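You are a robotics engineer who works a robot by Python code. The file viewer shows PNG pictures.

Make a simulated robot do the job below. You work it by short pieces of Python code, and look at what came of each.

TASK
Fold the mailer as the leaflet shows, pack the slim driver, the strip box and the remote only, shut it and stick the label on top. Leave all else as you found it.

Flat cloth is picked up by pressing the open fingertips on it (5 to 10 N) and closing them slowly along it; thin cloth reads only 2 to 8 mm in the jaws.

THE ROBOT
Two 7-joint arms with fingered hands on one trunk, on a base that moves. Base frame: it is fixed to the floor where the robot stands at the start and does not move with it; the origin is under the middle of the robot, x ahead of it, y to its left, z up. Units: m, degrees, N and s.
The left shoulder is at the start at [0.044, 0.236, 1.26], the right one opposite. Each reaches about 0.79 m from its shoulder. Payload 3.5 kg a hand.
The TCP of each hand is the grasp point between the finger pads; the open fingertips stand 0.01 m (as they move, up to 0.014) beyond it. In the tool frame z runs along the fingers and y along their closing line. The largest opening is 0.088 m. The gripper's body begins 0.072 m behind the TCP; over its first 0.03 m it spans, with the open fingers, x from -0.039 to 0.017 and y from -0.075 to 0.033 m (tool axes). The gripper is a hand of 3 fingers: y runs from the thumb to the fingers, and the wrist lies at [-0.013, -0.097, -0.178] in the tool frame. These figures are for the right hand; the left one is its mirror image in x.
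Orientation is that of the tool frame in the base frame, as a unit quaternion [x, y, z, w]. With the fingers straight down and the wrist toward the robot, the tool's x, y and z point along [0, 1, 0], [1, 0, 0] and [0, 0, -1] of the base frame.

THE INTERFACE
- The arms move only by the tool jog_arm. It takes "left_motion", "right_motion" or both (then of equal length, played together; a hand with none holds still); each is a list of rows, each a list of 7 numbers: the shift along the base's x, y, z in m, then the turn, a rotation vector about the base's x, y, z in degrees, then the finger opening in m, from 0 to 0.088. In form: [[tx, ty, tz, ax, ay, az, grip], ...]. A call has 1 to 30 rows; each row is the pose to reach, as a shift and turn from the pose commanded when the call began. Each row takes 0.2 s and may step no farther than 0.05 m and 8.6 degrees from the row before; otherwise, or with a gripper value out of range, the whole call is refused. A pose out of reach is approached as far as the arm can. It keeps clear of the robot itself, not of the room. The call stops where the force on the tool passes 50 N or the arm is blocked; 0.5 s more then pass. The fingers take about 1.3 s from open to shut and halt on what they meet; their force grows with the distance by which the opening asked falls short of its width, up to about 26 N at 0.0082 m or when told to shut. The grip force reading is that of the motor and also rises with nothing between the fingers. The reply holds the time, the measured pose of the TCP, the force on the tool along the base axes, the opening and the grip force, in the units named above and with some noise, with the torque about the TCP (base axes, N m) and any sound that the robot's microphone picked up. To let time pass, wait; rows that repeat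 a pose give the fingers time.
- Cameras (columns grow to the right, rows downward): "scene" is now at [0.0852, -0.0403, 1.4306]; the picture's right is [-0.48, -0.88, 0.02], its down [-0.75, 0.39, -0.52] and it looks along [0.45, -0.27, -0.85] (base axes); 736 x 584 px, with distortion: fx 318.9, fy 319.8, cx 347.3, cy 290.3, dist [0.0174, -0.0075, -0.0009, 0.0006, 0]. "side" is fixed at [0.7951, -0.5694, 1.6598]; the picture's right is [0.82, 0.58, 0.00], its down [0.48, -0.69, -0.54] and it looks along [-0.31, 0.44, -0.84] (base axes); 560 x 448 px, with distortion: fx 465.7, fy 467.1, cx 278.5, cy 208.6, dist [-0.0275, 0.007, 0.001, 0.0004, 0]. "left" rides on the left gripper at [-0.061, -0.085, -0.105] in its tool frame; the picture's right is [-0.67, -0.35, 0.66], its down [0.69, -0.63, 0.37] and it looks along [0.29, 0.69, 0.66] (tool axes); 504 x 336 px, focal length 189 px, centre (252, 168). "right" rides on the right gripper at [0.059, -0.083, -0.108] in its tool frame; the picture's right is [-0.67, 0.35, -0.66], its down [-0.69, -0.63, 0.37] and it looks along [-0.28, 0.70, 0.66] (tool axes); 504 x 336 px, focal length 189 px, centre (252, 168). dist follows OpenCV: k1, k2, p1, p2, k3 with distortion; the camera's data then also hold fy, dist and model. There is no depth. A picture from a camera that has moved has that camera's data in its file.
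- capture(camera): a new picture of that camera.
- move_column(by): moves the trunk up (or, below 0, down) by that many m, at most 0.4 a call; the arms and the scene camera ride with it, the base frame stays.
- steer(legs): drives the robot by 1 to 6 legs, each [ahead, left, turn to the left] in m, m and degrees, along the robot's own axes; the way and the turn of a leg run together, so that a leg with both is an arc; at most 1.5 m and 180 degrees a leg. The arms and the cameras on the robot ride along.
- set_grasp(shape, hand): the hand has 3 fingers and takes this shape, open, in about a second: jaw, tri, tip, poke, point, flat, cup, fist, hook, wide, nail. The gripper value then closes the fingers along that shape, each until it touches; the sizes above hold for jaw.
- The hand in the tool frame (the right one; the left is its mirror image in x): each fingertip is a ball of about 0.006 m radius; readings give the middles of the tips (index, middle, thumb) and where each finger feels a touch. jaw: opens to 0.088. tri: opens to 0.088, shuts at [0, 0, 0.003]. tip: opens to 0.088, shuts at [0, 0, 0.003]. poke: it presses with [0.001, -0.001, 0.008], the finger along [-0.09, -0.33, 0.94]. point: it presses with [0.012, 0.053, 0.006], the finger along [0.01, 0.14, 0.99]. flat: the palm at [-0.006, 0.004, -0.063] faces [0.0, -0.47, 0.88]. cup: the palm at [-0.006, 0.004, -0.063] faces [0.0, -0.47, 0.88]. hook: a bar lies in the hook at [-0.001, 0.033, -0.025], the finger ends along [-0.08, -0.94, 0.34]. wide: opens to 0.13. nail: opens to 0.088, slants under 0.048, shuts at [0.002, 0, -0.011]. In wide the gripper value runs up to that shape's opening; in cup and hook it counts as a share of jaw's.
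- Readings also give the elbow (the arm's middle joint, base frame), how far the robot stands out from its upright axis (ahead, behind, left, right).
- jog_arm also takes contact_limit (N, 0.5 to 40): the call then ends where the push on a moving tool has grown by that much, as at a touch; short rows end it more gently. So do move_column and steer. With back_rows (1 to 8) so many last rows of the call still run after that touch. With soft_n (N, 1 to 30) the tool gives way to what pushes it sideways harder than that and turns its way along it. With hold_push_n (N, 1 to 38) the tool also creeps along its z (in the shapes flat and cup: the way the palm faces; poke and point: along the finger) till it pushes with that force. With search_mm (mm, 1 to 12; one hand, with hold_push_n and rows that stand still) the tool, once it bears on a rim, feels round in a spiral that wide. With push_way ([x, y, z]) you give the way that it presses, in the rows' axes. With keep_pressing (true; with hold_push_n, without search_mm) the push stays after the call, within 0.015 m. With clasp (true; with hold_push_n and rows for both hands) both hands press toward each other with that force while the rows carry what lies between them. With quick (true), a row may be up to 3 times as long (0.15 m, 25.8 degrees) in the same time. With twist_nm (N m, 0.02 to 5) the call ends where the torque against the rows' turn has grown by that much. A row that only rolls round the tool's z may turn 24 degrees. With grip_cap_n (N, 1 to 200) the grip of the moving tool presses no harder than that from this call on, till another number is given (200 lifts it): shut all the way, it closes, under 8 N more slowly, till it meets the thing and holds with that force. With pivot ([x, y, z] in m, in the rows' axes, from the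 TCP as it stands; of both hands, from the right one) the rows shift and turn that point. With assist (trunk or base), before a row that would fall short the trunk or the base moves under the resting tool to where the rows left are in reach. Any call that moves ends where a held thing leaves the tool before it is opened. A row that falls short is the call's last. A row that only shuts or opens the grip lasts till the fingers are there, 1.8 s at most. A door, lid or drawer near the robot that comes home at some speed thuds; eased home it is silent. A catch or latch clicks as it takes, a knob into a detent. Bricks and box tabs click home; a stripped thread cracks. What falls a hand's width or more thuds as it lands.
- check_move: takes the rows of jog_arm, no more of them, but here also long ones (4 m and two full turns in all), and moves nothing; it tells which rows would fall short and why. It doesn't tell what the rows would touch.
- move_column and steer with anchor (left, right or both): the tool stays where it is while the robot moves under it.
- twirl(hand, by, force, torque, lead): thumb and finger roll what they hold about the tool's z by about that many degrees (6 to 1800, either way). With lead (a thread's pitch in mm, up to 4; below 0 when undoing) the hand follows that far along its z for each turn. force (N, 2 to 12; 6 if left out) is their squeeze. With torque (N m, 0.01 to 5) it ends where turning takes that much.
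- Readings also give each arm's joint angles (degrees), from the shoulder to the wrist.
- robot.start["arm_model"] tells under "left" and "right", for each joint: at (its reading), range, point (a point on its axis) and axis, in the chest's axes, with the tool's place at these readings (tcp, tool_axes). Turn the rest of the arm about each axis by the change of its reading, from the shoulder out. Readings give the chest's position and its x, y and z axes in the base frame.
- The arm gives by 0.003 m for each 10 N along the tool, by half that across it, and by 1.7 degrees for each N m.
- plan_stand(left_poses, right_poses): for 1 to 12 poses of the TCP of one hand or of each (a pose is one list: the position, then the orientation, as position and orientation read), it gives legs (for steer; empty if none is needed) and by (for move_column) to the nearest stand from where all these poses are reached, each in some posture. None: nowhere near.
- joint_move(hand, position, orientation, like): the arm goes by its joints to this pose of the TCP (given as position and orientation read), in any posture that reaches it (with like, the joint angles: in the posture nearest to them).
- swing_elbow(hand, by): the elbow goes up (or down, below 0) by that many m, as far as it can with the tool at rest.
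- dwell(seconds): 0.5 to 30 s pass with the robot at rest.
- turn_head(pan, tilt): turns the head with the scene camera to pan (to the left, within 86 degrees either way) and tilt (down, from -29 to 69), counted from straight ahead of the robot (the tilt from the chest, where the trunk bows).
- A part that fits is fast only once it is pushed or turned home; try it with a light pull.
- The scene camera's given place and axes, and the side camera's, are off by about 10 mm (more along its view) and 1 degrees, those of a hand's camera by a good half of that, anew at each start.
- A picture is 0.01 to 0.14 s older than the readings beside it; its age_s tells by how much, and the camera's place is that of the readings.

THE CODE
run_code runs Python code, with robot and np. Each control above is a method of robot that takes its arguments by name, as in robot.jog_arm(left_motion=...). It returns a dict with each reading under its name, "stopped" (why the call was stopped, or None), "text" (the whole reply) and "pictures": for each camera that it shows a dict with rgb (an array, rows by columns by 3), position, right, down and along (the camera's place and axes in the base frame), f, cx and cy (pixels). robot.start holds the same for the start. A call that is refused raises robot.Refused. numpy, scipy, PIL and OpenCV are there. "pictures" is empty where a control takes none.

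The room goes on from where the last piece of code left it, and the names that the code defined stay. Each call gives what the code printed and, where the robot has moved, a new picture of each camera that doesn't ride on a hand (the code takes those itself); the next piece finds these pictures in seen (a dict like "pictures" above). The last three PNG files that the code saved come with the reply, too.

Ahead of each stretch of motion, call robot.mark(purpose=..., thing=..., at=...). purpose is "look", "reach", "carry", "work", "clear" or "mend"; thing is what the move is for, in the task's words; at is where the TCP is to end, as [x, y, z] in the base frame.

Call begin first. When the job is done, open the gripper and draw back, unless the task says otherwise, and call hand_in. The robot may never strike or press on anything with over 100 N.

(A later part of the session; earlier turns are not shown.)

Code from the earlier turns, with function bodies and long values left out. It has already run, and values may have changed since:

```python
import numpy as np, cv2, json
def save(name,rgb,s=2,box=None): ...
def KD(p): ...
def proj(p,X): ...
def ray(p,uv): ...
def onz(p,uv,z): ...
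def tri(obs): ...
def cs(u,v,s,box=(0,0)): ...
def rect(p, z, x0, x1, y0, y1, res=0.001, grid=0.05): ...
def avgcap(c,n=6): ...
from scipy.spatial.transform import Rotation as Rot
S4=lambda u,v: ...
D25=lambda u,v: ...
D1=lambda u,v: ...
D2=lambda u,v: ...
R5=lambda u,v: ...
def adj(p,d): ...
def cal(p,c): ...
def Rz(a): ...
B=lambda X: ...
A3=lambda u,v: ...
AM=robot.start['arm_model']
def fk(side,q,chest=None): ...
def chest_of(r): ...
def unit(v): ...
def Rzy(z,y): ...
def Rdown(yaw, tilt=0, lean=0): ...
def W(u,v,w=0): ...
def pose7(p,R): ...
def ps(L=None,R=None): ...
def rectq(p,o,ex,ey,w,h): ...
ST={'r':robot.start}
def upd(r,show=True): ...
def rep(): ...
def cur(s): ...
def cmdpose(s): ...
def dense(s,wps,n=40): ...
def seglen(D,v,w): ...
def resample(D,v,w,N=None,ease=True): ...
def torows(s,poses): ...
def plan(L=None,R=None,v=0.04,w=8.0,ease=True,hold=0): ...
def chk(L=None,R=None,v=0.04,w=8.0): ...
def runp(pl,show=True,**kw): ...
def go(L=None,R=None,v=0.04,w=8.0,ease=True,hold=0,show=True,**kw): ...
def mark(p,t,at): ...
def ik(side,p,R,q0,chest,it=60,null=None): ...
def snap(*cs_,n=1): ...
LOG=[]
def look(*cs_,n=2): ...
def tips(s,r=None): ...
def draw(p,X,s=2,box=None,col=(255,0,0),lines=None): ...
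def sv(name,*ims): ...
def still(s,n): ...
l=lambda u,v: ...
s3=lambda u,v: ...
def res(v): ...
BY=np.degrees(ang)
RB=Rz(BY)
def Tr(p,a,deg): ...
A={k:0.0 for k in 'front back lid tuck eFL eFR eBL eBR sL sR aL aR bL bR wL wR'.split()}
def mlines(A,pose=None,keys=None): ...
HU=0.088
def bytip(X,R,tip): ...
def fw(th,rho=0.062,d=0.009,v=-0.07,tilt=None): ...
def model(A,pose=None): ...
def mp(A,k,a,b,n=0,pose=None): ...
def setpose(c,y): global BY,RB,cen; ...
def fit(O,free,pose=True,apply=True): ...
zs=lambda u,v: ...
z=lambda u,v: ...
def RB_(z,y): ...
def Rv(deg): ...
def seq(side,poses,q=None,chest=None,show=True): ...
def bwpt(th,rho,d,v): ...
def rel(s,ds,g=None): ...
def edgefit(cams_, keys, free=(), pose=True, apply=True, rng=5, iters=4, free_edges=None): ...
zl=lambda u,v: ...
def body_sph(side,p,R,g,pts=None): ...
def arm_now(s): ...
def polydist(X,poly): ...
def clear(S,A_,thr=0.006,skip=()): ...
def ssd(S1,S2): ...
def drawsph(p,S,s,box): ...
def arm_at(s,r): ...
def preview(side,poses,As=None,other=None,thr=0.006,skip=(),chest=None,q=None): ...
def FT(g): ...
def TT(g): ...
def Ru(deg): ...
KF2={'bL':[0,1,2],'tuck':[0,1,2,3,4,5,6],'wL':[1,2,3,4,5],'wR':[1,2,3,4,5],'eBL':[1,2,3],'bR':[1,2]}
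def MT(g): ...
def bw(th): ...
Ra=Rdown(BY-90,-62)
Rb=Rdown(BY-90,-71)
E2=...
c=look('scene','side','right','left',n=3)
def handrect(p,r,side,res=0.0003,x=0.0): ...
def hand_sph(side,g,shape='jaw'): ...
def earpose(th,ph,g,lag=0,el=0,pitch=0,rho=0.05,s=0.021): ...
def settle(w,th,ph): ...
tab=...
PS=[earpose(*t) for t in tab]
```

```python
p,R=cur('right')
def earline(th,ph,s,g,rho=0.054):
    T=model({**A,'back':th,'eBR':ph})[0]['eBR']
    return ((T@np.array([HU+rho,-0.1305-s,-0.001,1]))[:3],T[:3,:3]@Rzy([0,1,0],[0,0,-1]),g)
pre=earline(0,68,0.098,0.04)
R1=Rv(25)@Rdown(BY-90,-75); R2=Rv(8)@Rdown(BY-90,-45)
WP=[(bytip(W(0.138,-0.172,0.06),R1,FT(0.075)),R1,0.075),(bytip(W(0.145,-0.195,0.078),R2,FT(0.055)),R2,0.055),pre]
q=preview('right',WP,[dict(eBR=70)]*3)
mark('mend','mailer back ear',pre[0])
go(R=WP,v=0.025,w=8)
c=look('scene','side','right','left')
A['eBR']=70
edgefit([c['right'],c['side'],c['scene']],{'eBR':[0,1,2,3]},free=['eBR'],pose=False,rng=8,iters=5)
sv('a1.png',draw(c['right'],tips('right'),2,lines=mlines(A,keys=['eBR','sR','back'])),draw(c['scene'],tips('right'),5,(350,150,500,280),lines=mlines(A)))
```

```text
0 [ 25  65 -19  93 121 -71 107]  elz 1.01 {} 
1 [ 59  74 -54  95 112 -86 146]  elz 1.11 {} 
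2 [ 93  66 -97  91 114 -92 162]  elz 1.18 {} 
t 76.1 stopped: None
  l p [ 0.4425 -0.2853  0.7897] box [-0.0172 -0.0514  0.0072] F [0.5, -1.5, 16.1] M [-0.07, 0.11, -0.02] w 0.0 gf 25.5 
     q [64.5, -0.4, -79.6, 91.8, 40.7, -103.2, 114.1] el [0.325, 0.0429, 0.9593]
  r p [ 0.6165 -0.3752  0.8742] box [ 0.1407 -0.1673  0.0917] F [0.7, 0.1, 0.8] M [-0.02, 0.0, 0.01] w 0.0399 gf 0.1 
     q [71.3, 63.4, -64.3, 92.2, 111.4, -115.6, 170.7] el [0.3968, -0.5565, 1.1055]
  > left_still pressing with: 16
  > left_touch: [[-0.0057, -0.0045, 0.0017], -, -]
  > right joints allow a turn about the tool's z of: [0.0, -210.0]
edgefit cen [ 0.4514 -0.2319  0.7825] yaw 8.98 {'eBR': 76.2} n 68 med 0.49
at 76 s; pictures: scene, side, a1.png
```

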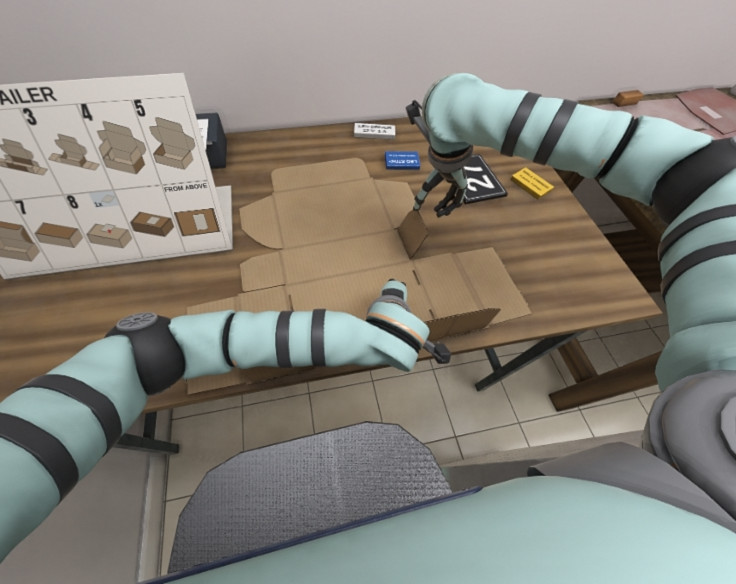

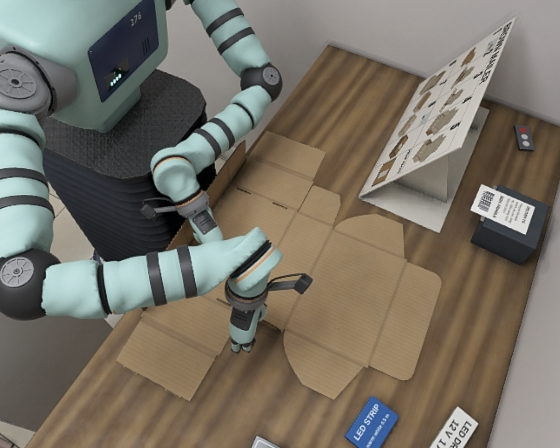

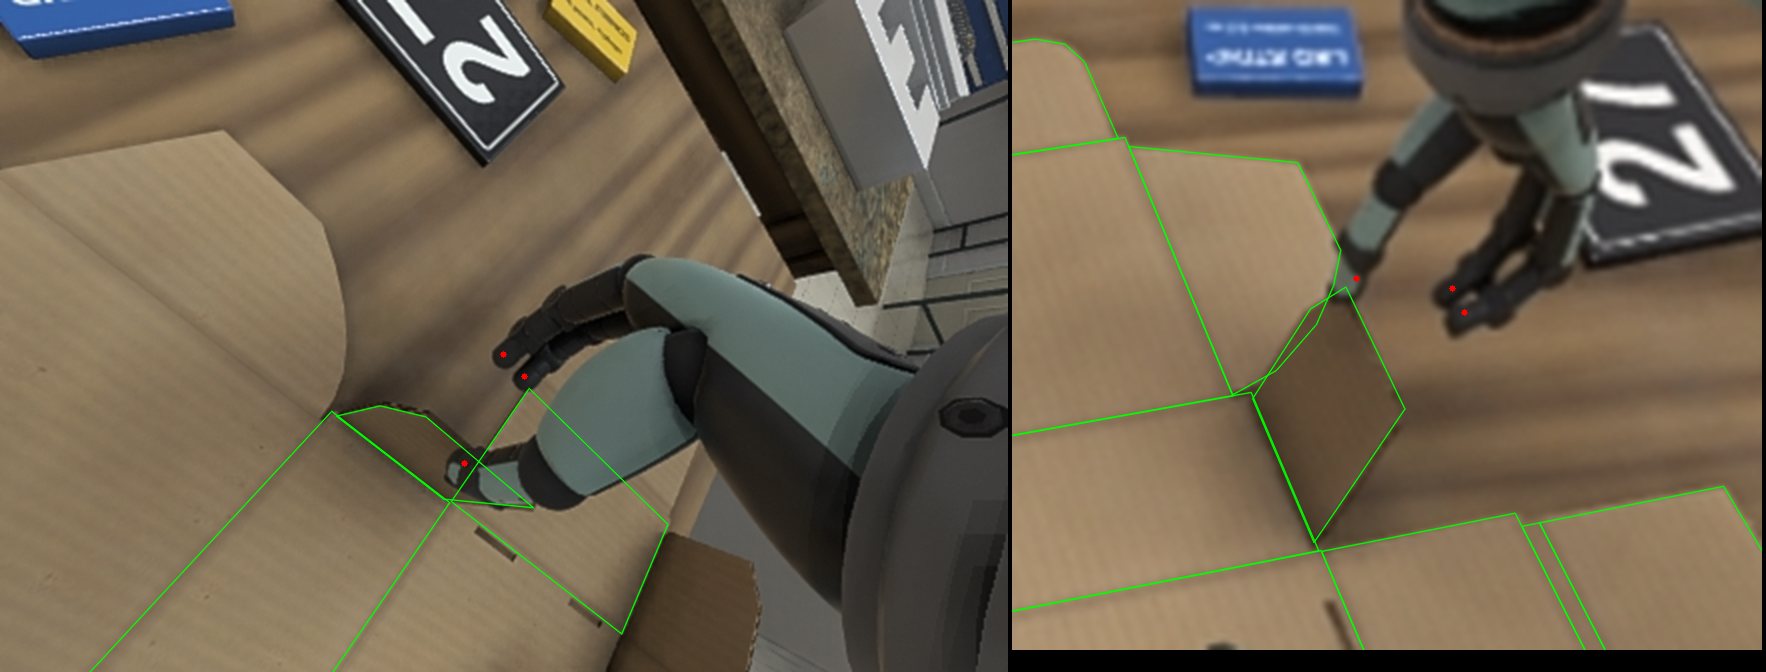

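```python
a=earline(0,68,0.08,0.04); a=(a[0]+RB@np.array([0,0.008,0]),a[1],0.04)
b=earline(0,69,0.045,0.03); b=(b[0]+RB@np.array([0,0.004,0]),b[1],0.03)
pin=earline(0,69,0.025,0.016)
mark('reach','mailer back ear',pin[0])
r=go(R=[a,b,pin],v=0.015,contact_limit=5)
if not r['stopped']:
    go(R=[(None,None,0.0)],hold=1,grip_cap_n=200)
    print(B(tips('right')))
```

```text
t 79.5 stopped: None
  l p [ 0.4425 -0.2852  0.7897] box [-0.0172 -0.0513  0.0072] F [0.7, -1.2, 16.1] M [-0.09, 0.11, 0.04] w 0.0 gf 25.7 
     q [64.4, -0.4, -79.6, 91.7, 40.6, -103.1, 114.1] el [0.3261, 0.0414, 0.9557]
  r p [ 0.6168 -0.3471  0.8047] box [ 0.1453 -0.1396  0.0222] F [-0.7, 0.1, 0.3] M [0.0, 0.01, 0.01] w 0.0184 gf 14.1 
     q [65.9, 54.7, -65.2, 87.0, 100.9, -110.8, 170.7] el [0.4048, -0.5306, 1.066]
  > left_still pressing with: 16
  > left_touch: [[-0.0048, -0.0057, 0.0006], -, -]
  > right_touch: [-, -, [0.0009, -0.002, 0.0005]]
  > right joints allow a turn about the tool's z of: [0.0, -100.0]
t 81.4 stopped: None
  l p [ 0.4425 -0.2852  0.7897] box [-0.0172 -0.0513  0.0072] F [0.3, -1.0, 14.8] M [-0.1, 0.11, 0.0] w 0.0 gf 25.7 
     q [64.5, -0.4, -79.6, 91.7, 40.6, -103.2, 114.1] el [0.3244, 0.0427, 0.9588]
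  r p [ 0.6165 -0.3471  0.8045] box [ 0.145  -0.1396  0.022 ] F [-0.5, 0.0, -0.5] M [0.0, -0.03, 0.0] w 0.003 gf 25.2 
     q [65.9, 54.7, -65.2, 87.0, 100.9, -110.8, 170.7] el [0.4048, -0.5306, 1.066]
  > left_mean force: [-0.21, -1.2, 15.59]
  > left_still pressing with: 16
  > left_touch: [[-0.005, -0.0053, 0.001], -, -]
  > right_mean force: [-0.14, 0.15, -0.07]
  > right_touch: [[0.0046, 0.0023, 0.0018], [-0.0066, 0.0021, 0.0033], [-0.0007, -0.0012, 0.0007]]
  > right joints allow a turn about the tool's z of: [0.0, -100.0]
[[ 0.15   -0.1433  0.0181]
 [ 0.1388 -0.1436  0.0171]
 [ 0.1458 -0.1339  0.0228]]
at 81 s; pictures: scene, side
```

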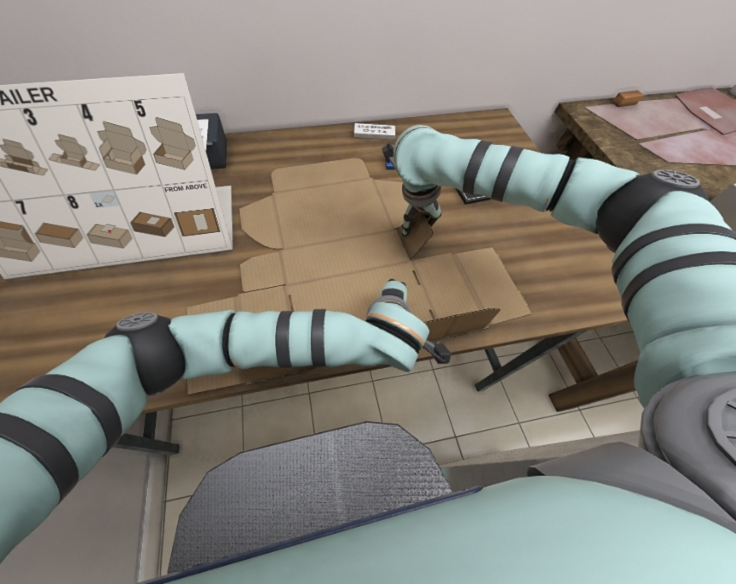

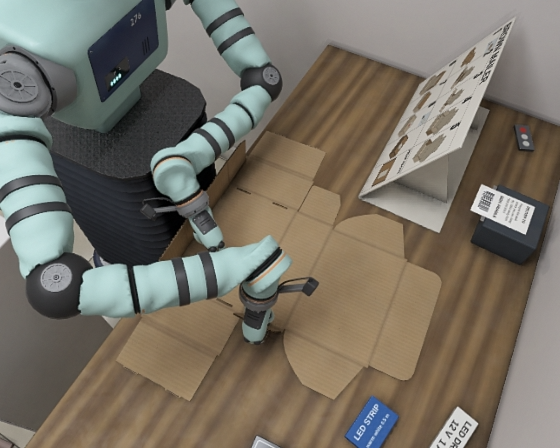

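```python
def earhold(th,ph,pitch=0,g=0.0,rho=0.057,s=0.0245):
    T=model({**A,'back':th,'eBR':ph})[0]['eBR']
    return ((T@np.array([HU+rho,-0.1305-s,-0.0005,1]))[:3],T[:3,:3]@Rot.from_euler('x',pitch,degrees=True).as_matrix()@Rzy([0,1,0],[0,0,-1]),g)
WP=[earhold(*t) for t in((7,63,1),(15,56,2),(30,44,4),(45,30,6),(60,15,8))]
pl=plan(R=WP,v=0.012,w=5,hold=2)
print(robot.check_move(right_motion=torows('right',pl['right']))['text'][:300])
mark('work','mailer back wall',WP[-1][0])
runp(pl)
print(B(tips('right')))
c=look('scene','side','right')
A['back']=60;A['eBR']=18;A['lid']=-4
sv('a1.png',draw(c['side'],None,2,(100,80,455,420),lines=mlines(A)),draw(c['right'],tips('right'),1.9,lines=mlines(A,keys=['eBR','sR','back','wR'])))
```

```text
every row is in reach
right fingertips at the last pose, as now bent (base frame): [[0.59, -0.365, 0.836], [0.585, -0.364, 0.827], [0.58, -0.366, 0.838]]
t 85.4 stopped: stopped in row 18 (right hand): the arm was blocked (forearm on something outside); the commanded pose is now the measured one
  l p [ 0.442  -0.2869  0.7923] box [-0.0179 -0.0529  0.0098] F [-2.0, 0.9, 5.6] M [0.01, 0.01, 0.01] w 0.0 gf 25.9 
     q [64.4, -0.4, -79.1, 92.3, 41.1, -104.0, 114.0] el [0.3262, 0.0415, 0.9571]
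  r p [ 0.5905 -0.3686  0.833 ] box [ 0.116  -0.1568  0.0505] F [2.2, -1.0, -2.2] M [-0.09, 0.04, -0.1] w 0.001 gf 26.2 
     q [15.9, 64.6, -25.1, 95.4, 120.7, -31.5, 62.4] el [0.2403, -0.6375, 0.9962]
  > right_touch: [[0.0065, 0.0025, 0.0033], [-0.006, 0.0002, 0.0047], [0.0024, -0.0021, 0.0014]]
  > right joints allow a turn about the tool's z of: [100.0, -110.0]
  > the right forearm leant on something, up to 32 N
  > stops so far: 1
  > stopped in row 18 (right hand): the arm was blocked (forearm on something outside); the commanded pose is now the measured one
[[ 0.124  -0.1565  0.0513]
 [ 0.1135 -0.1557  0.0419]
 [ 0.1146 -0.1534  0.0547]]
at 85 s; pictures: scene, side, a1.png
```

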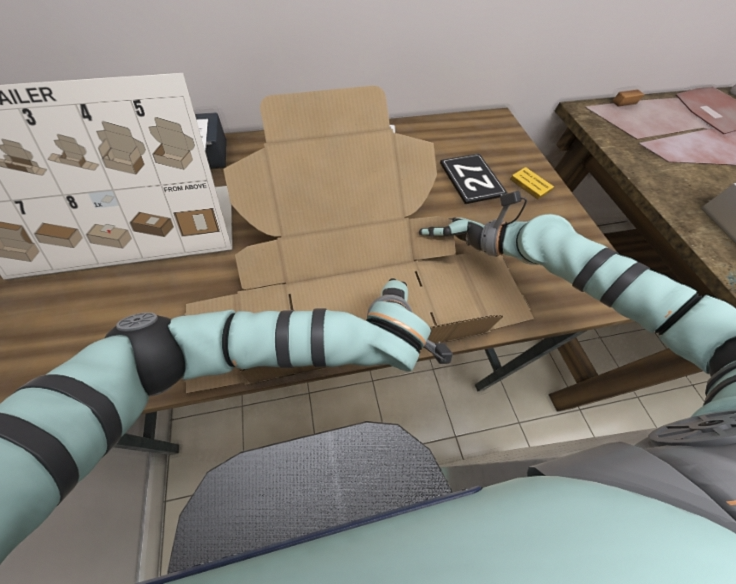

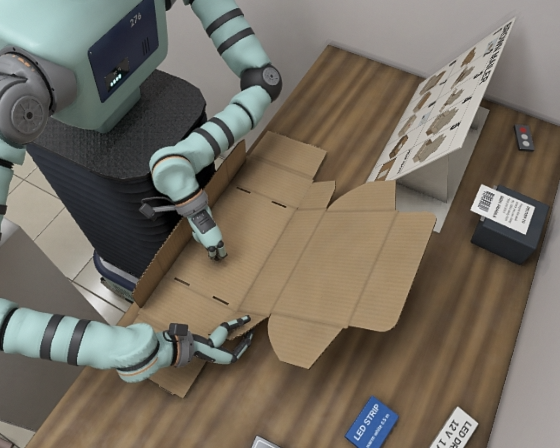

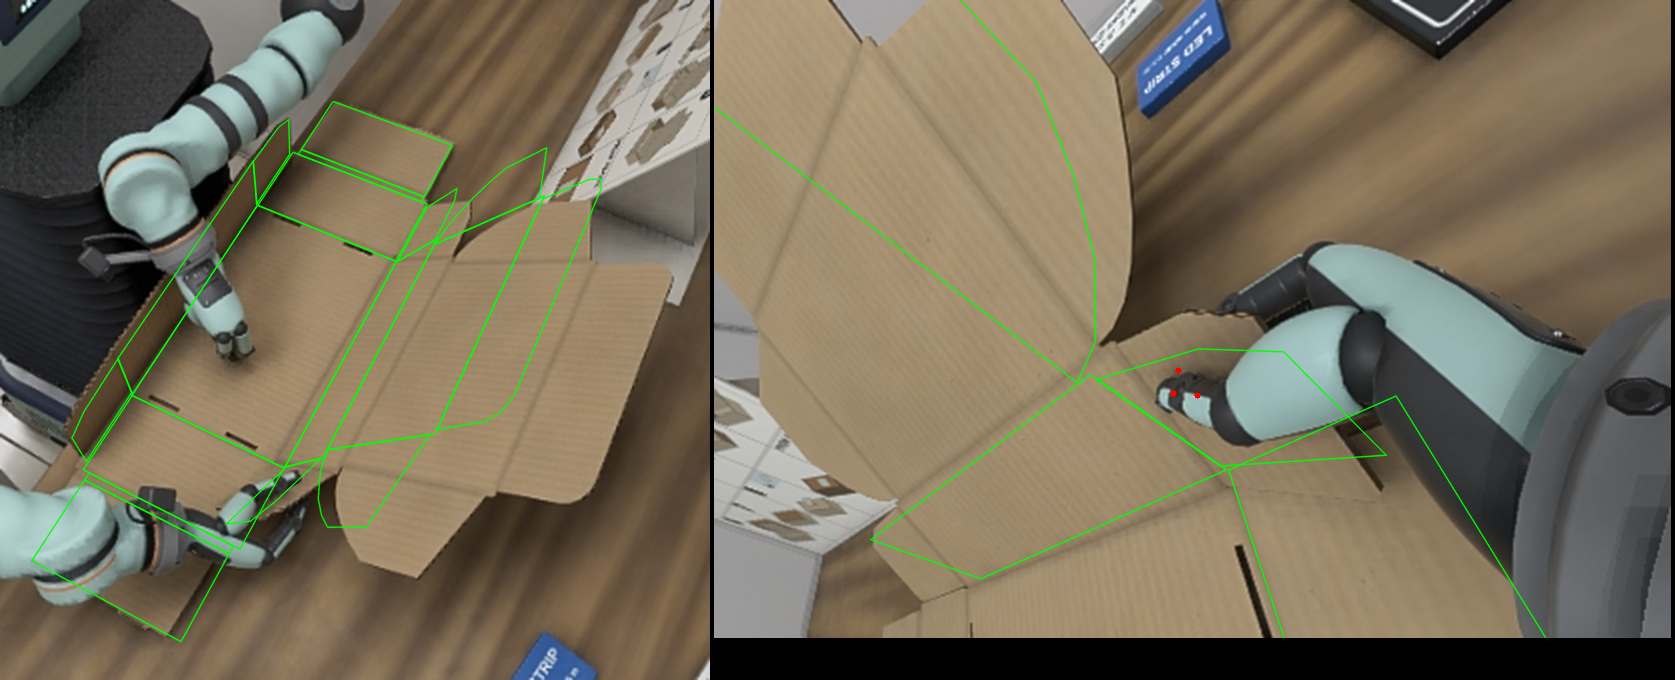

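```python
mark('mend','right elbow off the cabinet',cur('right')[0])
r=upd(robot.swing_elbow(hand='right',by=0.14))
mark('mend','mailer floor (hold down)',cur('left')[0]-[0,0,0.003])
r=upd(robot.jog_arm(left_motion=still('left',5),hold_push_n=20,push_way=[0,0,-1],keep_pressing=True))
c=look('scene','side','right')
A['back']=48;A['eBR']=15;A['lid']=-8
KF3={'bL':[0,1,2],'bR':[1,2],'tuck':[0,1,2,3,4,5,6],'wL':[1,2,3,4,5],'wR':[1,2,3,4,5],'eBL':[1,2,3],'front':[1]}
edgefit([c['scene'],c['side']],KF3,free=['back','lid','front'],rng=10,iters=6)
edgefit([c['right'],c['side'],c['scene']],{'eBR':[0,1,2,3]},free=['eBR'],pose=False,rng=8,iters=5)
print(B(tips('right')))
sv('a1.png',draw(c['side'],None,2,(100,80,455,420),lines=mlines(A)),draw(c['scene'],None,2,(170,70,570,410),lines=mlines(A)))
```

```text
t 86.7 stopped: None
  l p [ 0.4426 -0.2871  0.7927] box [-0.0174 -0.0532  0.0102] F [-2.4, 0.2, 6.2] M [0.0, 0.04, 0.01] w 0.0 gf 26.6 
     q [64.5, -0.4, -78.9, 92.6, 41.3, -104.5, 114.1] el [0.3256, 0.0428, 0.9561]
  r p [ 0.5913 -0.3671  0.8329] box [ 0.117  -0.1554  0.0504] F [3.3, -1.0, -1.9] M [-0.06, 0.07, -0.04] w 0.0009 gf 25.8 
     q [31.0, 77.4, -52.5, 96.7, 161.4, -17.1, 26.3] el [0.2795, -0.6449, 1.0624]
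  > right_touch: [[0.0052, 0.0036, 0.0031], [-0.0057, 0.0011, 0.0063], [0.0014, -0.0015, 0.001]]
  > right hand out of reach, approached as far as the arm can: row 1
  > stops so far: 1
t 87.8 stopped: None
  l p [ 0.4438 -0.2866  0.791 ] box [-0.0161 -0.0529  0.0085] F [2.2, 0.7, 20.6] M [-0.02, 0.11, 0.0] w 0.0 gf 25.9 
     q [64.3, -0.5, -79.0, 92.2, 40.8, -103.8, 113.9] el [0.3252, 0.0428, 0.9533]
  r p [ 0.5896 -0.3674  0.8311] box [ 0.1153 -0.1554  0.0486] F [-0.2, -1.9, -6.7] M [-0.14, 0.05, -0.12] w 0.001 gf 26.7 
     q [30.9, 77.2, -52.5, 96.5, 161.3, -17.2, 26.4] el [0.2772, -0.6476, 1.0597]
  > left_mean force: [-0.63, 1.57, 15.87]
  > left_still pressing with: 20
  > left_touch: [[-0.004, -0.0062, 0.0013], -, -]
  > right_mean force: [0.99, -1.75, -5.65]
  > right_touch: [[0.0057, 0.0034, 0.0034], [-0.006, 0.001, 0.0056], [0.0013, -0.0026, 0.0012]]
  > left joints allow a turn about the tool's z of: [70.0, -30.0]
  > stops so far: 1
edgefit cen [ 0.4508 -0.2317  0.7825] yaw 7.94 {'back': 45.6, 'lid': -7.7, 'front': 87.7} n 318 med 0.32
edgefit cen [ 0.4508 -0.2317  0.7825] yaw 7.94 {'eBR': 5.0} n 28 med 0.25
[[ 0.1268 -0.1532  0.0494]
 [ 0.1167 -0.1521  0.0397]
 [ 0.1167 -0.1498  0.0528]]
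at 88 s; pictures: scene, side, a1.png
```

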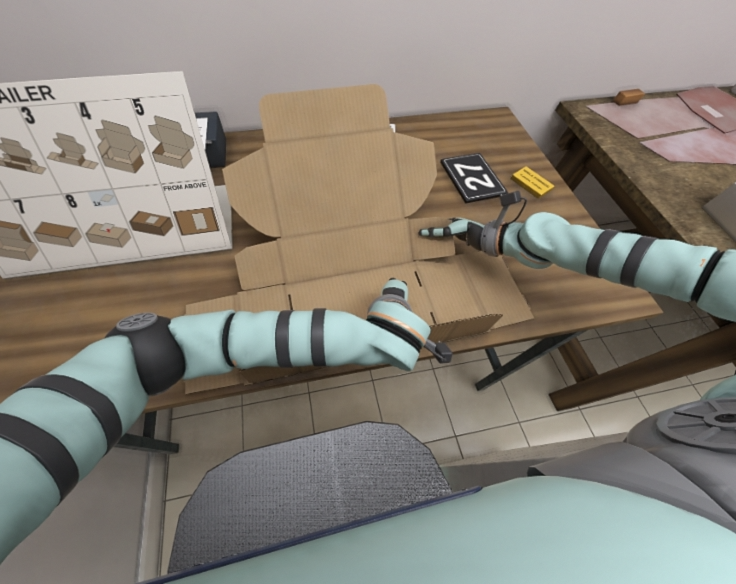

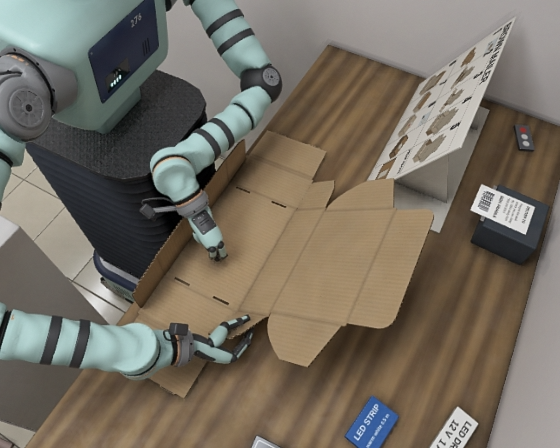

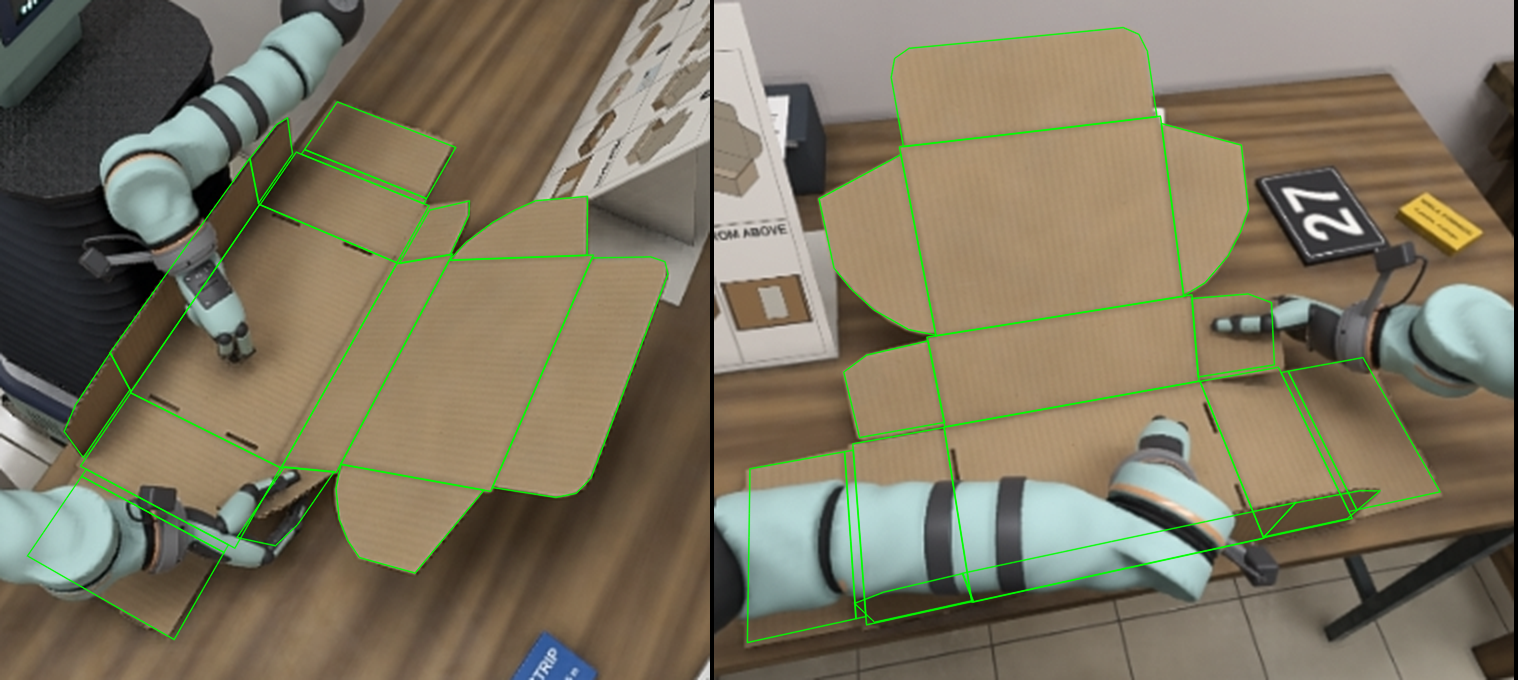

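```python
CABc=np.array([0.183,-0.4875]);CABa=np.radians(8.7)
def cabdist(x):
    d=np.array(x[:2])-CABc; f=d@np.array([np.cos(CABa),np.sin(CABa)]); l_=d@np.array([-np.sin(CABa),np.cos(CABa)])
    return float(np.linalg.norm([max(f,0),max(l_,0),max(x[2]-0.947,0)]))
def cabclear(pts): return min([cabdist(pts[3])-0.064]+[cabdist(pts[3]*(1-t)+pts[5]*t)-0.05 for t in np.linspace(0,1,6)]+[cabdist(pts[3]*(1-t)+pts[1]*t)-0.06 for t in np.linspace(0,1,6)])
def jac(side,q,chest):
    pp,RR,pts,axs=fk(side,q,chest); return pp,RR,pts,np.r_[np.cross(axs,pp-pts).T,0.2*axs.T]
def conv(side,p,R,q,chest,it=25):
    q=np.array(q,float)
    for k in range(it):
        pp,RR,pts,J=jac(side,q,chest); e=np.r_[p-pp,0.2*Rot.from_matrix(R@RR.T).as_rotvec()]
        if np.linalg.norm(e)<2e-4: return q,pts,True
        dq=np.degrees(J.T@np.linalg.solve(J@J.T+1e-6*np.eye(6),e)); q=q+dq*min(1,12/max(abs(dq).max(),1e-9))
    return q,pts,False
def family(side,p,R,q0,chest,step=5,n=60):
    lo,hi=np.array(AM[side]['range']).T; q0,pts,ok=conv(side,p,R,q0,chest,60); out=[]
    if not ok: return out
    for sg in(1,-1):
        q=q0.copy(); prev=None; L_=[]
        for k in range(n):
            pp,RR,pts,J=jac(side,q,chest); nv=np.linalg.svd(J)[2][-1]
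            if prev is None: nv=nv*sg*np.sign(nv[2] or 1)
            elif nv@prev<0: nv=-nv
            prev=nv; q,pts,ok=conv(side,p,R,q+nv*step,chest)
            if not ok: break
            L_.append((q.copy(),pts,bool(np.all((q>lo)&(q<hi)))))
        out=out+L_ if sg==1 else L_[::-1]+out
    return out
ch=chest_of(ST['r']); q=ST['r']['right_joint angles']
for t in[(55,18,0.004,0,0,8),(70,6,0.012,10,5,11),(90,-3,0.016,18,8,12),(110,-4,0.016,25,10,12),(129,-4,0.016,30,12,12),(129,-4,0.016,35,20,20)]:
    w=earpose(*t); q,pts,ok=conv('right',w[0],w[1],q,ch,80); print(t,'wrist',pts[5],'minnorm q',q.round(),'el',pts[3],'cab %.3f'%cabclear(pts))
    F=[f for f in family('right',w[0],w[1],q,ch,6,40) if f[2]]
    for f in F[::max(1,len(F)//6)]: print('     ',f[0].round().astype(int),f[1][3].round(2),'%.3f'%cabclear(f[1]))
```

```text
(55, 18, 0.004, 0, 0, 8) wrist [ 0.4991 -0.5412  0.897 ] minnorm q [ 25.  72. -44.  91. 166. -28.  23.] el [ 0.2665 -0.6417  1.0326] cab 0.040
      [ 24  71 -42  91 162 -29  26] [ 0.26 -0.64  1.03] 0.034
      [ 17  63 -26  90 140 -36  45] [ 0.24 -0.63  0.99] -0.009
      [ 12  50  -8  90 121 -51  61] [ 0.22 -0.6   0.94] -0.044
      [ 12  34   9  90 109 -72  70] [ 0.21 -0.54  0.88] -0.049
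      [ 17  17  28  90 101 -95  76] [ 0.23 -0.47  0.85] -0.016
      [  28    2   48   91   95 -119   79] [ 0.26 -0.39  0.85] 0.047
      [  42   -6   70   91   90 -140   80] [ 0.31 -0.33  0.88] 0.094
(70, 6, 0.012, 10, 5, 11) wrist [ 0.5333 -0.5656  0.8824] minnorm q [ 29.  66. -42.  77. 173. -57.  23.] el [ 0.2824 -0.6236  1.01  ] cab 0.036
      [ 24  62 -31  76 163 -60  31] [ 0.27 -0.62  0.99] 0.015
      [ 19  52 -14  76 147 -69  43] [ 0.26 -0.6   0.95] -0.009
      [ 18  40   2  76 133 -82  55] [ 0.25 -0.56  0.91] -0.022
      [ 20  28  18  76 123 -99  64] [ 0.25 -0.51  0.88] -0.014
      [  26   17   35   77  116 -118   72] [ 0.27 -0.46  0.87] 0.014
      [  34    8   52   77  112 -138   80] [ 0.29 -0.41  0.87] 0.048
      [  42    2   67   77  114 -159   90] [ 0.32 -0.37  0.89] 0.078
(90, -3, 0.016, 18, 8, 12) wrist [ 0.5469 -0.5743  0.8773] minnorm q [ 29.  63. -38.  71. 176. -72.  15.] el [ 0.2888 -0.613   0.9974] cab 0.035
      [ 24  56 -23  70 163 -77  25] [ 0.28 -0.6   0.97] 0.013
      [ 22  48  -9  70 151 -85  34] [ 0.27 -0.58  0.94] -0.003
      [ 21  39   4  70 141 -96  43] [ 0.26 -0.55  0.91] -0.009
      [  23   29   18   70  133 -109   52] [ 0.27 -0.51  0.89] -0.002
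      [  27   21   31   71  128 -124   60] [ 0.28 -0.47  0.88] 0.012
      [  32   14   44   71  126 -140   69] [ 0.29 -0.44  0.87] 0.034
      [  37    9   55   71  128 -157   79] [ 0.31 -0.41  0.88] 0.055
(110, -4, 0.016, 25, 10, 12) wrist [ 0.5243 -0.5766  0.8746] minnorm q [ 23.  63. -32.  76. 174. -69.   1.] el [ 0.2654 -0.622   0.9908] cab 0.011
      [ 19  55 -18  76 162 -75  11] [ 0.25 -0.61  0.96] -0.013
      [ 17  46  -5  76 150 -84  21] [ 0.24 -0.58  0.93] -0.024
      [ 17  37   8  76 141 -95  31] [ 0.24 -0.55  0.9 ] -0.028
      [  19   27   21   76  134 -109   40] [ 0.24 -0.51  0.88] -0.019
      [  23   18   33   76  130 -124   49] [ 0.26 -0.47  0.86] 0.003
      [  29   11   45   76  129 -140   58] [ 0.28 -0.43  0.86] 0.029
      [  34    7   56   77  132 -157   69] [ 0.29 -0.4   0.87] 0.049
(129, -4, 0.016, 30, 12, 12) wrist [ 0.4981 -0.5784  0.8624] minnorm q [ 16.  61. -25.  80. 173. -67. -15.] el [ 0.2382 -0.625   0.9759] cab -0.020
      [ 13  55 -15  80 163 -72  -7] [ 0.23 -0.61  0.95] -0.039
      [ 11  45  -3  80 151 -80   4] [ 0.22 -0.59  0.92] -0.046
      [ 12  35  10  80 142 -91  14] [ 0.21 -0.55  0.89] -0.049
      [  15   25   22   80  135 -105   24] [ 0.22 -0.51  0.87] -0.039
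      [  19   17   34   80  131 -120   33] [ 0.23 -0.47  0.85] -0.010
      [  25    9   46   80  130 -136   42] [ 0.25 -0.43  0.85] 0.024
      [  30    5   56   81  134 -153   53] [ 0.27 -0.4   0.86] 0.045
(129, -4, 0.016, 35, 20, 20) wrist [ 0.5263 -0.5714  0.9006] minnorm q [ 24.  67. -34.  81. 167. -68.  -4.] el [ 0.2674 -0.6314  1.01  ] cab 0.024
      [ 23  65 -30  81 164 -70  -2] [ 0.26 -0.63  1.  ] 0.016
      [ 18  57 -16  80 153 -78   9] [ 0.25 -0.61  0.97] -0.013
      [ 16  47  -3  80 143 -88  19] [ 0.24 -0.59  0.93] -0.023
      [  17   37    9   80  136 -102   28] [ 0.24 -0.55  0.9 ] -0.028
      [  19   27   21   80  131 -117   37] [ 0.25 -0.51  0.88] -0.018
      [  24   19   33   81  129 -133   46] [ 0.26 -0.47  0.87] 0.004
      [  28   12   43   81  131 -150   57] [ 0.28 -0.43  0.86] 0.027
at 88 s; pictures: none, as the robot has not moved
```

```python
def worstcab(side,w,q,ch):
    F=[f for f in family(side,w[0],w[1],q,ch,8,25) if f[2]]
    return min([cabclear(f[1]) for f in F]) if F else None
q=ST['r']['right_joint angles']
tab=[(55,20,0.014,3,4,22),(63,14,0.024,6,7,32),(75,5,0.03,8,9,37),(90,-3,0.03,10,10,37),(110,-5,0.03,12,10,38),(129,-5,0.03,15,8,40)]
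for t in tab:
    w=earpose(*t,rho=0.052,s=0.022); q,pts,ok=conv('right',w[0],w[1],q,ch,80)
    F=[f for f in family('right',w[0],w[1],q,ch,8,25) if f[2]]
    print(t,settle(w,t[0],t[1]),'wrist',pts[5],'worst cab %.3f'%min(cabclear(f[1]) for f in F),clear(body_sph('right',w[0],w[1],w[2]),{**A,'back':t[0],'eBR':t[1],'lid':0},0.008,skip=('eBR',)))
    print('    ',[(f[0][4:].round().astype(int).tolist(),round(float(f[1][3][2]),2)) for f in F[::max(1,len(F)//3)]])
```

```text
(55, 20, 0.014, 3, 4, 22) [57.1 11.9] wrist [ 0.5381 -0.5615  0.8943] worst cab -0.019 {}
     [([160, -56, 41], 1.0), ([132, -77, 63], 0.92), ([115, -110, 79], 0.87), ([107, -147, 92], 0.88)]
(63, 14, 0.024, 6, 7, 32) [66.9  1.6] wrist [ 0.5788 -0.5781  0.8706] worst cab 0.020 {}
     [([162, -93, 47], 0.96), ([144, -109, 62], 0.92), ([132, -130, 76], 0.9), ([128, -156, 91], 0.9)]
(75, 5, 0.03, 8, 9, 37) [78.3 -6.1] wrist [ 0.6153 -0.5794  0.8577] worst cab 0.060 {}
     [([164, -129, 51], 0.95), ([153, -138, 60], 0.94), ([146, -150, 69], 0.94)]
(90, -3, 0.03, 10, 10, 37) [ 93.7 -14.6] wrist [ 0.6286 -0.5737  0.8651] worst cab 0.074 {}
     [([163, -145, 48], 0.96), ([160, -148, 51], 0.96), ([158, -152, 54], 0.96), ([156, -156, 58], 0.96), ([156, -161, 62], 0.95)]
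(110, -5, 0.03, 12, 10, 38) [114.6 -18.4] wrist [ 0.6103 -0.5739  0.8769] worst cab 0.046 {}
     [([163, -134, 29], 0.94), ([159, -143, 36], 0.93), ([158, -152, 45], 0.93), ([159, -162, 54], 0.92)]
(129, -5, 0.03, 15, 8, 40) [135. -21.] wrist [ 0.5904 -0.5764  0.8754] worst cab 0.028 {}
     [([163, -128, 11], 0.94), ([160, -136, 19], 0.92), ([158, -146, 27], 0.91), ([159, -156, 36], 0.91)]
at 88 s; pictures: none, as the robot has not moved
```

```python
EP=lambda *t:earpose(*t,rho=0.053,s=0.022)
WP=[EP(53,22,0.012,2,3,22),EP(62,16,0.024,5,6,33)]
print([settle(w,*t) for w,t in zip(WP,((53,22),(62,16)))])
mark('work','mailer back wall',EP(125,-3,0.03,15,8,37)[0])
go(R=WP,v=0.012,w=8)
r=ST['r'];print('cab',cabclear(fk('right',r['right_joint angles'],chest_of(r))[2]),B(tips('right')))
c=look('scene','side','right')
A['back']=62;A['eBR']=8;A['lid']=-5
edgefit([c['scene'],c['side']],KF3,free=['back','lid','front'],rng=10,iters=6)
sv('a1.png',draw(c['side'],None,2,(100,80,455,420),lines=mlines(A)),draw(c['right'],tips('right'),1.9,lines=mlines(A,keys=['eBR','sR','back','wR'])))
```

```text
[array([55.5, 13.1]), array([66. ,  3.2])]
t 89.6 stopped: None
  l p [ 0.4411 -0.2872  0.7891] box [-0.0172 -0.0536  0.0066] F [0.2, 3.2, 19.2] M [-0.03, 0.18, -0.01] w 0.0 gf 26.5 
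     q [64.2, -0.5, -79.2, 91.9, 40.6, -103.4, 113.8] el [0.3252, 0.0428, 0.9533]
  r p [ 0.5796 -0.3792  0.8463] box [ 0.1072 -0.1639  0.0638] F [1.8, -4.1, 0.8] M [-0.21, -0.04, -0.26] w 0.03 gf 5.1 
     q [30.6, 52.7, -24.2, 60.2, 164.6, -88.6, 45.2] el [0.2986, -0.5838, 0.9667]
  > left_still pressing with: 20
  > left_touch: [[-0.0061, -0.0068, 0.0017], -, -]
  > right_touch: [[0.0057, 0.0243, 0.0081], [-0.0062, 0.0212, 0.01], [-0.0006, -0.0225, -0.0303]]
  > right joints allow a turn about the tool's z of: [60.0, -60.0]
  > stops so far: 1
cab 0.03380944621786243 [[ 0.1272 -0.1524  0.0539]
 [ 0.1184 -0.1547  0.0424]
 [ 0.0944 -0.1663  0.0722]]
edgefit cen [ 0.4459 -0.2317  0.7825] yaw 8.60 {'back': 45.1, 'lid': 14.5, 'front': 91.5} n 209 med 0.36
at 90 s; pictures: scene, side, a1.png
```

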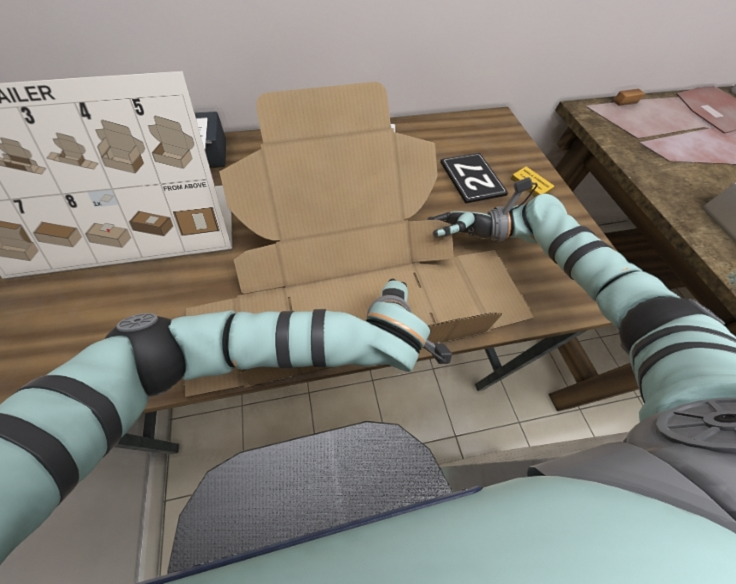

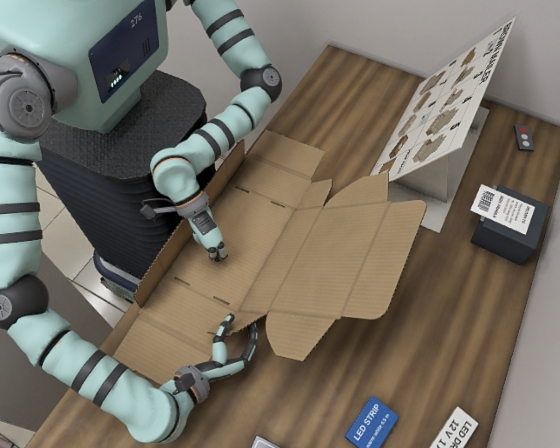

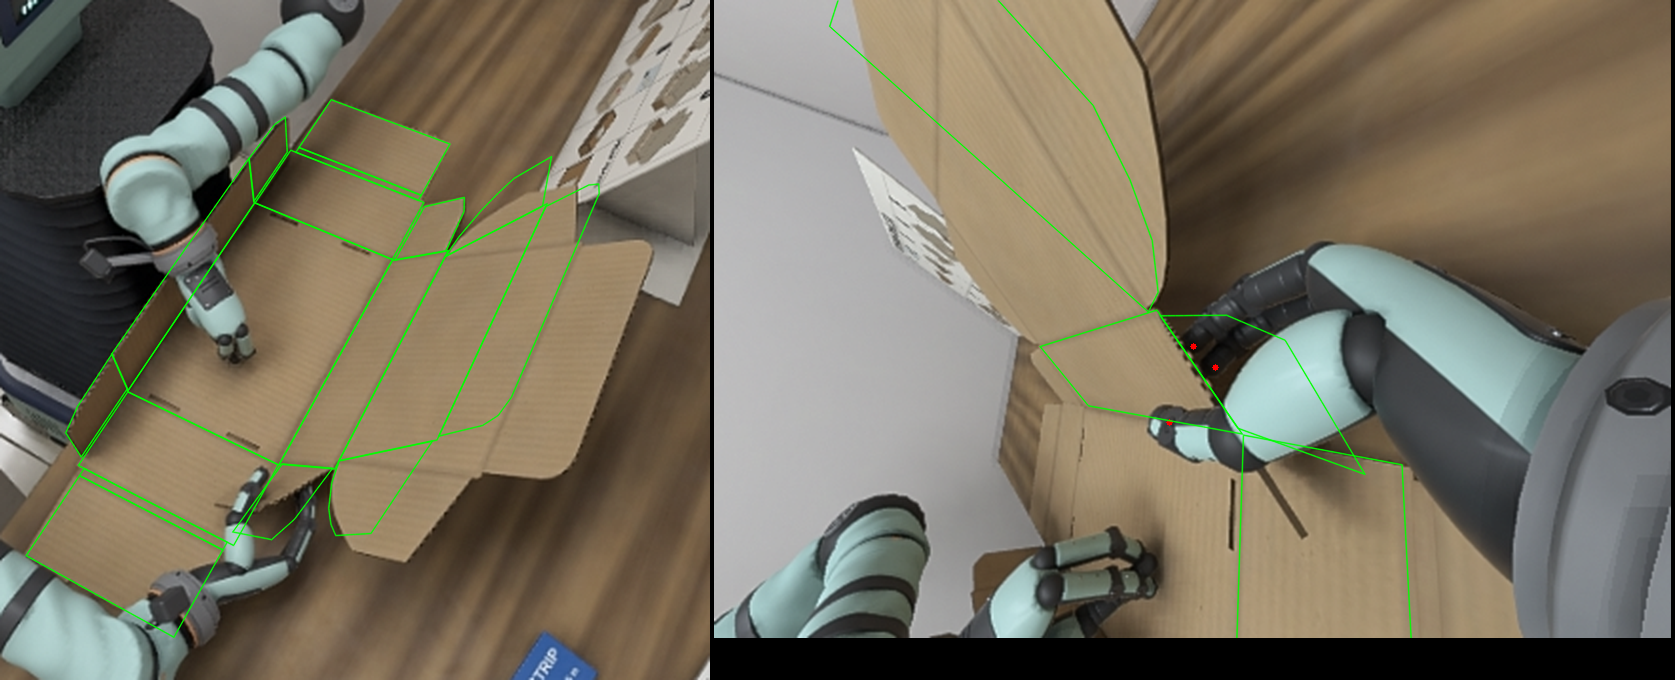

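```python
p,R=cmdpose('right')
go(R=[(p+RB@np.array([0.001,0.001,-0.003]),None,0.0)],hold=1)
print(B(tips('right')))
c=look('scene','side','right')
def bestfit(cams_,keys,free,inits,**kw):
    out=[]
    for ini in inits:
        A0=dict(A);A.update(ini); 
        import io,contextlib
        b=io.StringIO()
        with contextlib.redirect_stdout(b): a,ps_=edgefit(cams_,keys,free=free,apply=False,**kw)
        s_=b.getvalue(); n=int(s_.split(' n ')[1].split()[0]); med=float(s_.split('med')[1]); out.append((n/(0.3+med),a,ps_,s_)); A.update(A0)
    out.sort(key=lambda x:-x[0]); print(out[0][3].strip()); A.update(out[0][1]); setpose(*out[0][2])
bestfit([c['scene'],c['side']],KF3,['back','lid'],[dict(back=b,lid=-6) for b in(52,57,62,67)],rng=6,iters=4)
bestfit([c['scene'],c['side']],{'eBR':[0,1,2,3]},['eBR'],[dict(eBR=b) for b in(0,10,20,30)],pose=False,rng=3,iters=3)
sv('a1.png',draw(c['side'],None,2,(100,80,455,420),lines=mlines(A)),draw(c['right'],tips('right'),1.9,lines=mlines(A,keys=['eBR','sR','back','wR'])))
```

```text
t 91.4 stopped: None
  l p [ 0.4413 -0.2871  0.789 ] box [-0.0128 -0.054   0.0065] F [-0.1, 2.5, 19.1] M [0.0, 0.15, -0.02] w 0.0 gf 26.2 
     q [64.1, -0.5, -79.5, 91.5, 40.4, -102.8, 113.7] el [0.3254, 0.041, 0.9591]
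  r p [ 0.5811 -0.3782  0.8425] box [ 0.1118 -0.165   0.06  ] F [4.6, -1.7, -0.8] M [-0.12, -0.01, -0.22] w 0.0227 gf 14.4 
     q [29.5, 48.5, -17.2, 58.8, 158.8, -92.4, 48.7] el [0.2988, -0.5709, 0.9515]
  > left_still pressing with: 20
  > left_touch: [[-0.005, -0.0075, 0.0022], -, -]
  > right_touch: [[0.0064, 0.0142, 0.0054], [-0.0062, 0.0162, 0.0092], [-0.0005, -0.0206, -0.0397]]
  > right joints allow a turn about the tool's z of: [60.0, -60.0]
  > stops so far: 1
[[ 0.1285 -0.1569  0.0542]
 [ 0.1209 -0.1586  0.0427]
 [ 0.1069 -0.1673  0.065 ]]
edgefit cen [ 0.4458 -0.2321  0.7825] yaw 8.54 {'back': 57.5, 'lid': -3.0} n 291 med 0.4
edgefit cen [ 0.4458 -0.2321  0.7825] yaw 8.54 {'eBR': 11.5} n 39 med 0.22
at 92 s; pictures: scene, side, a1.png
```

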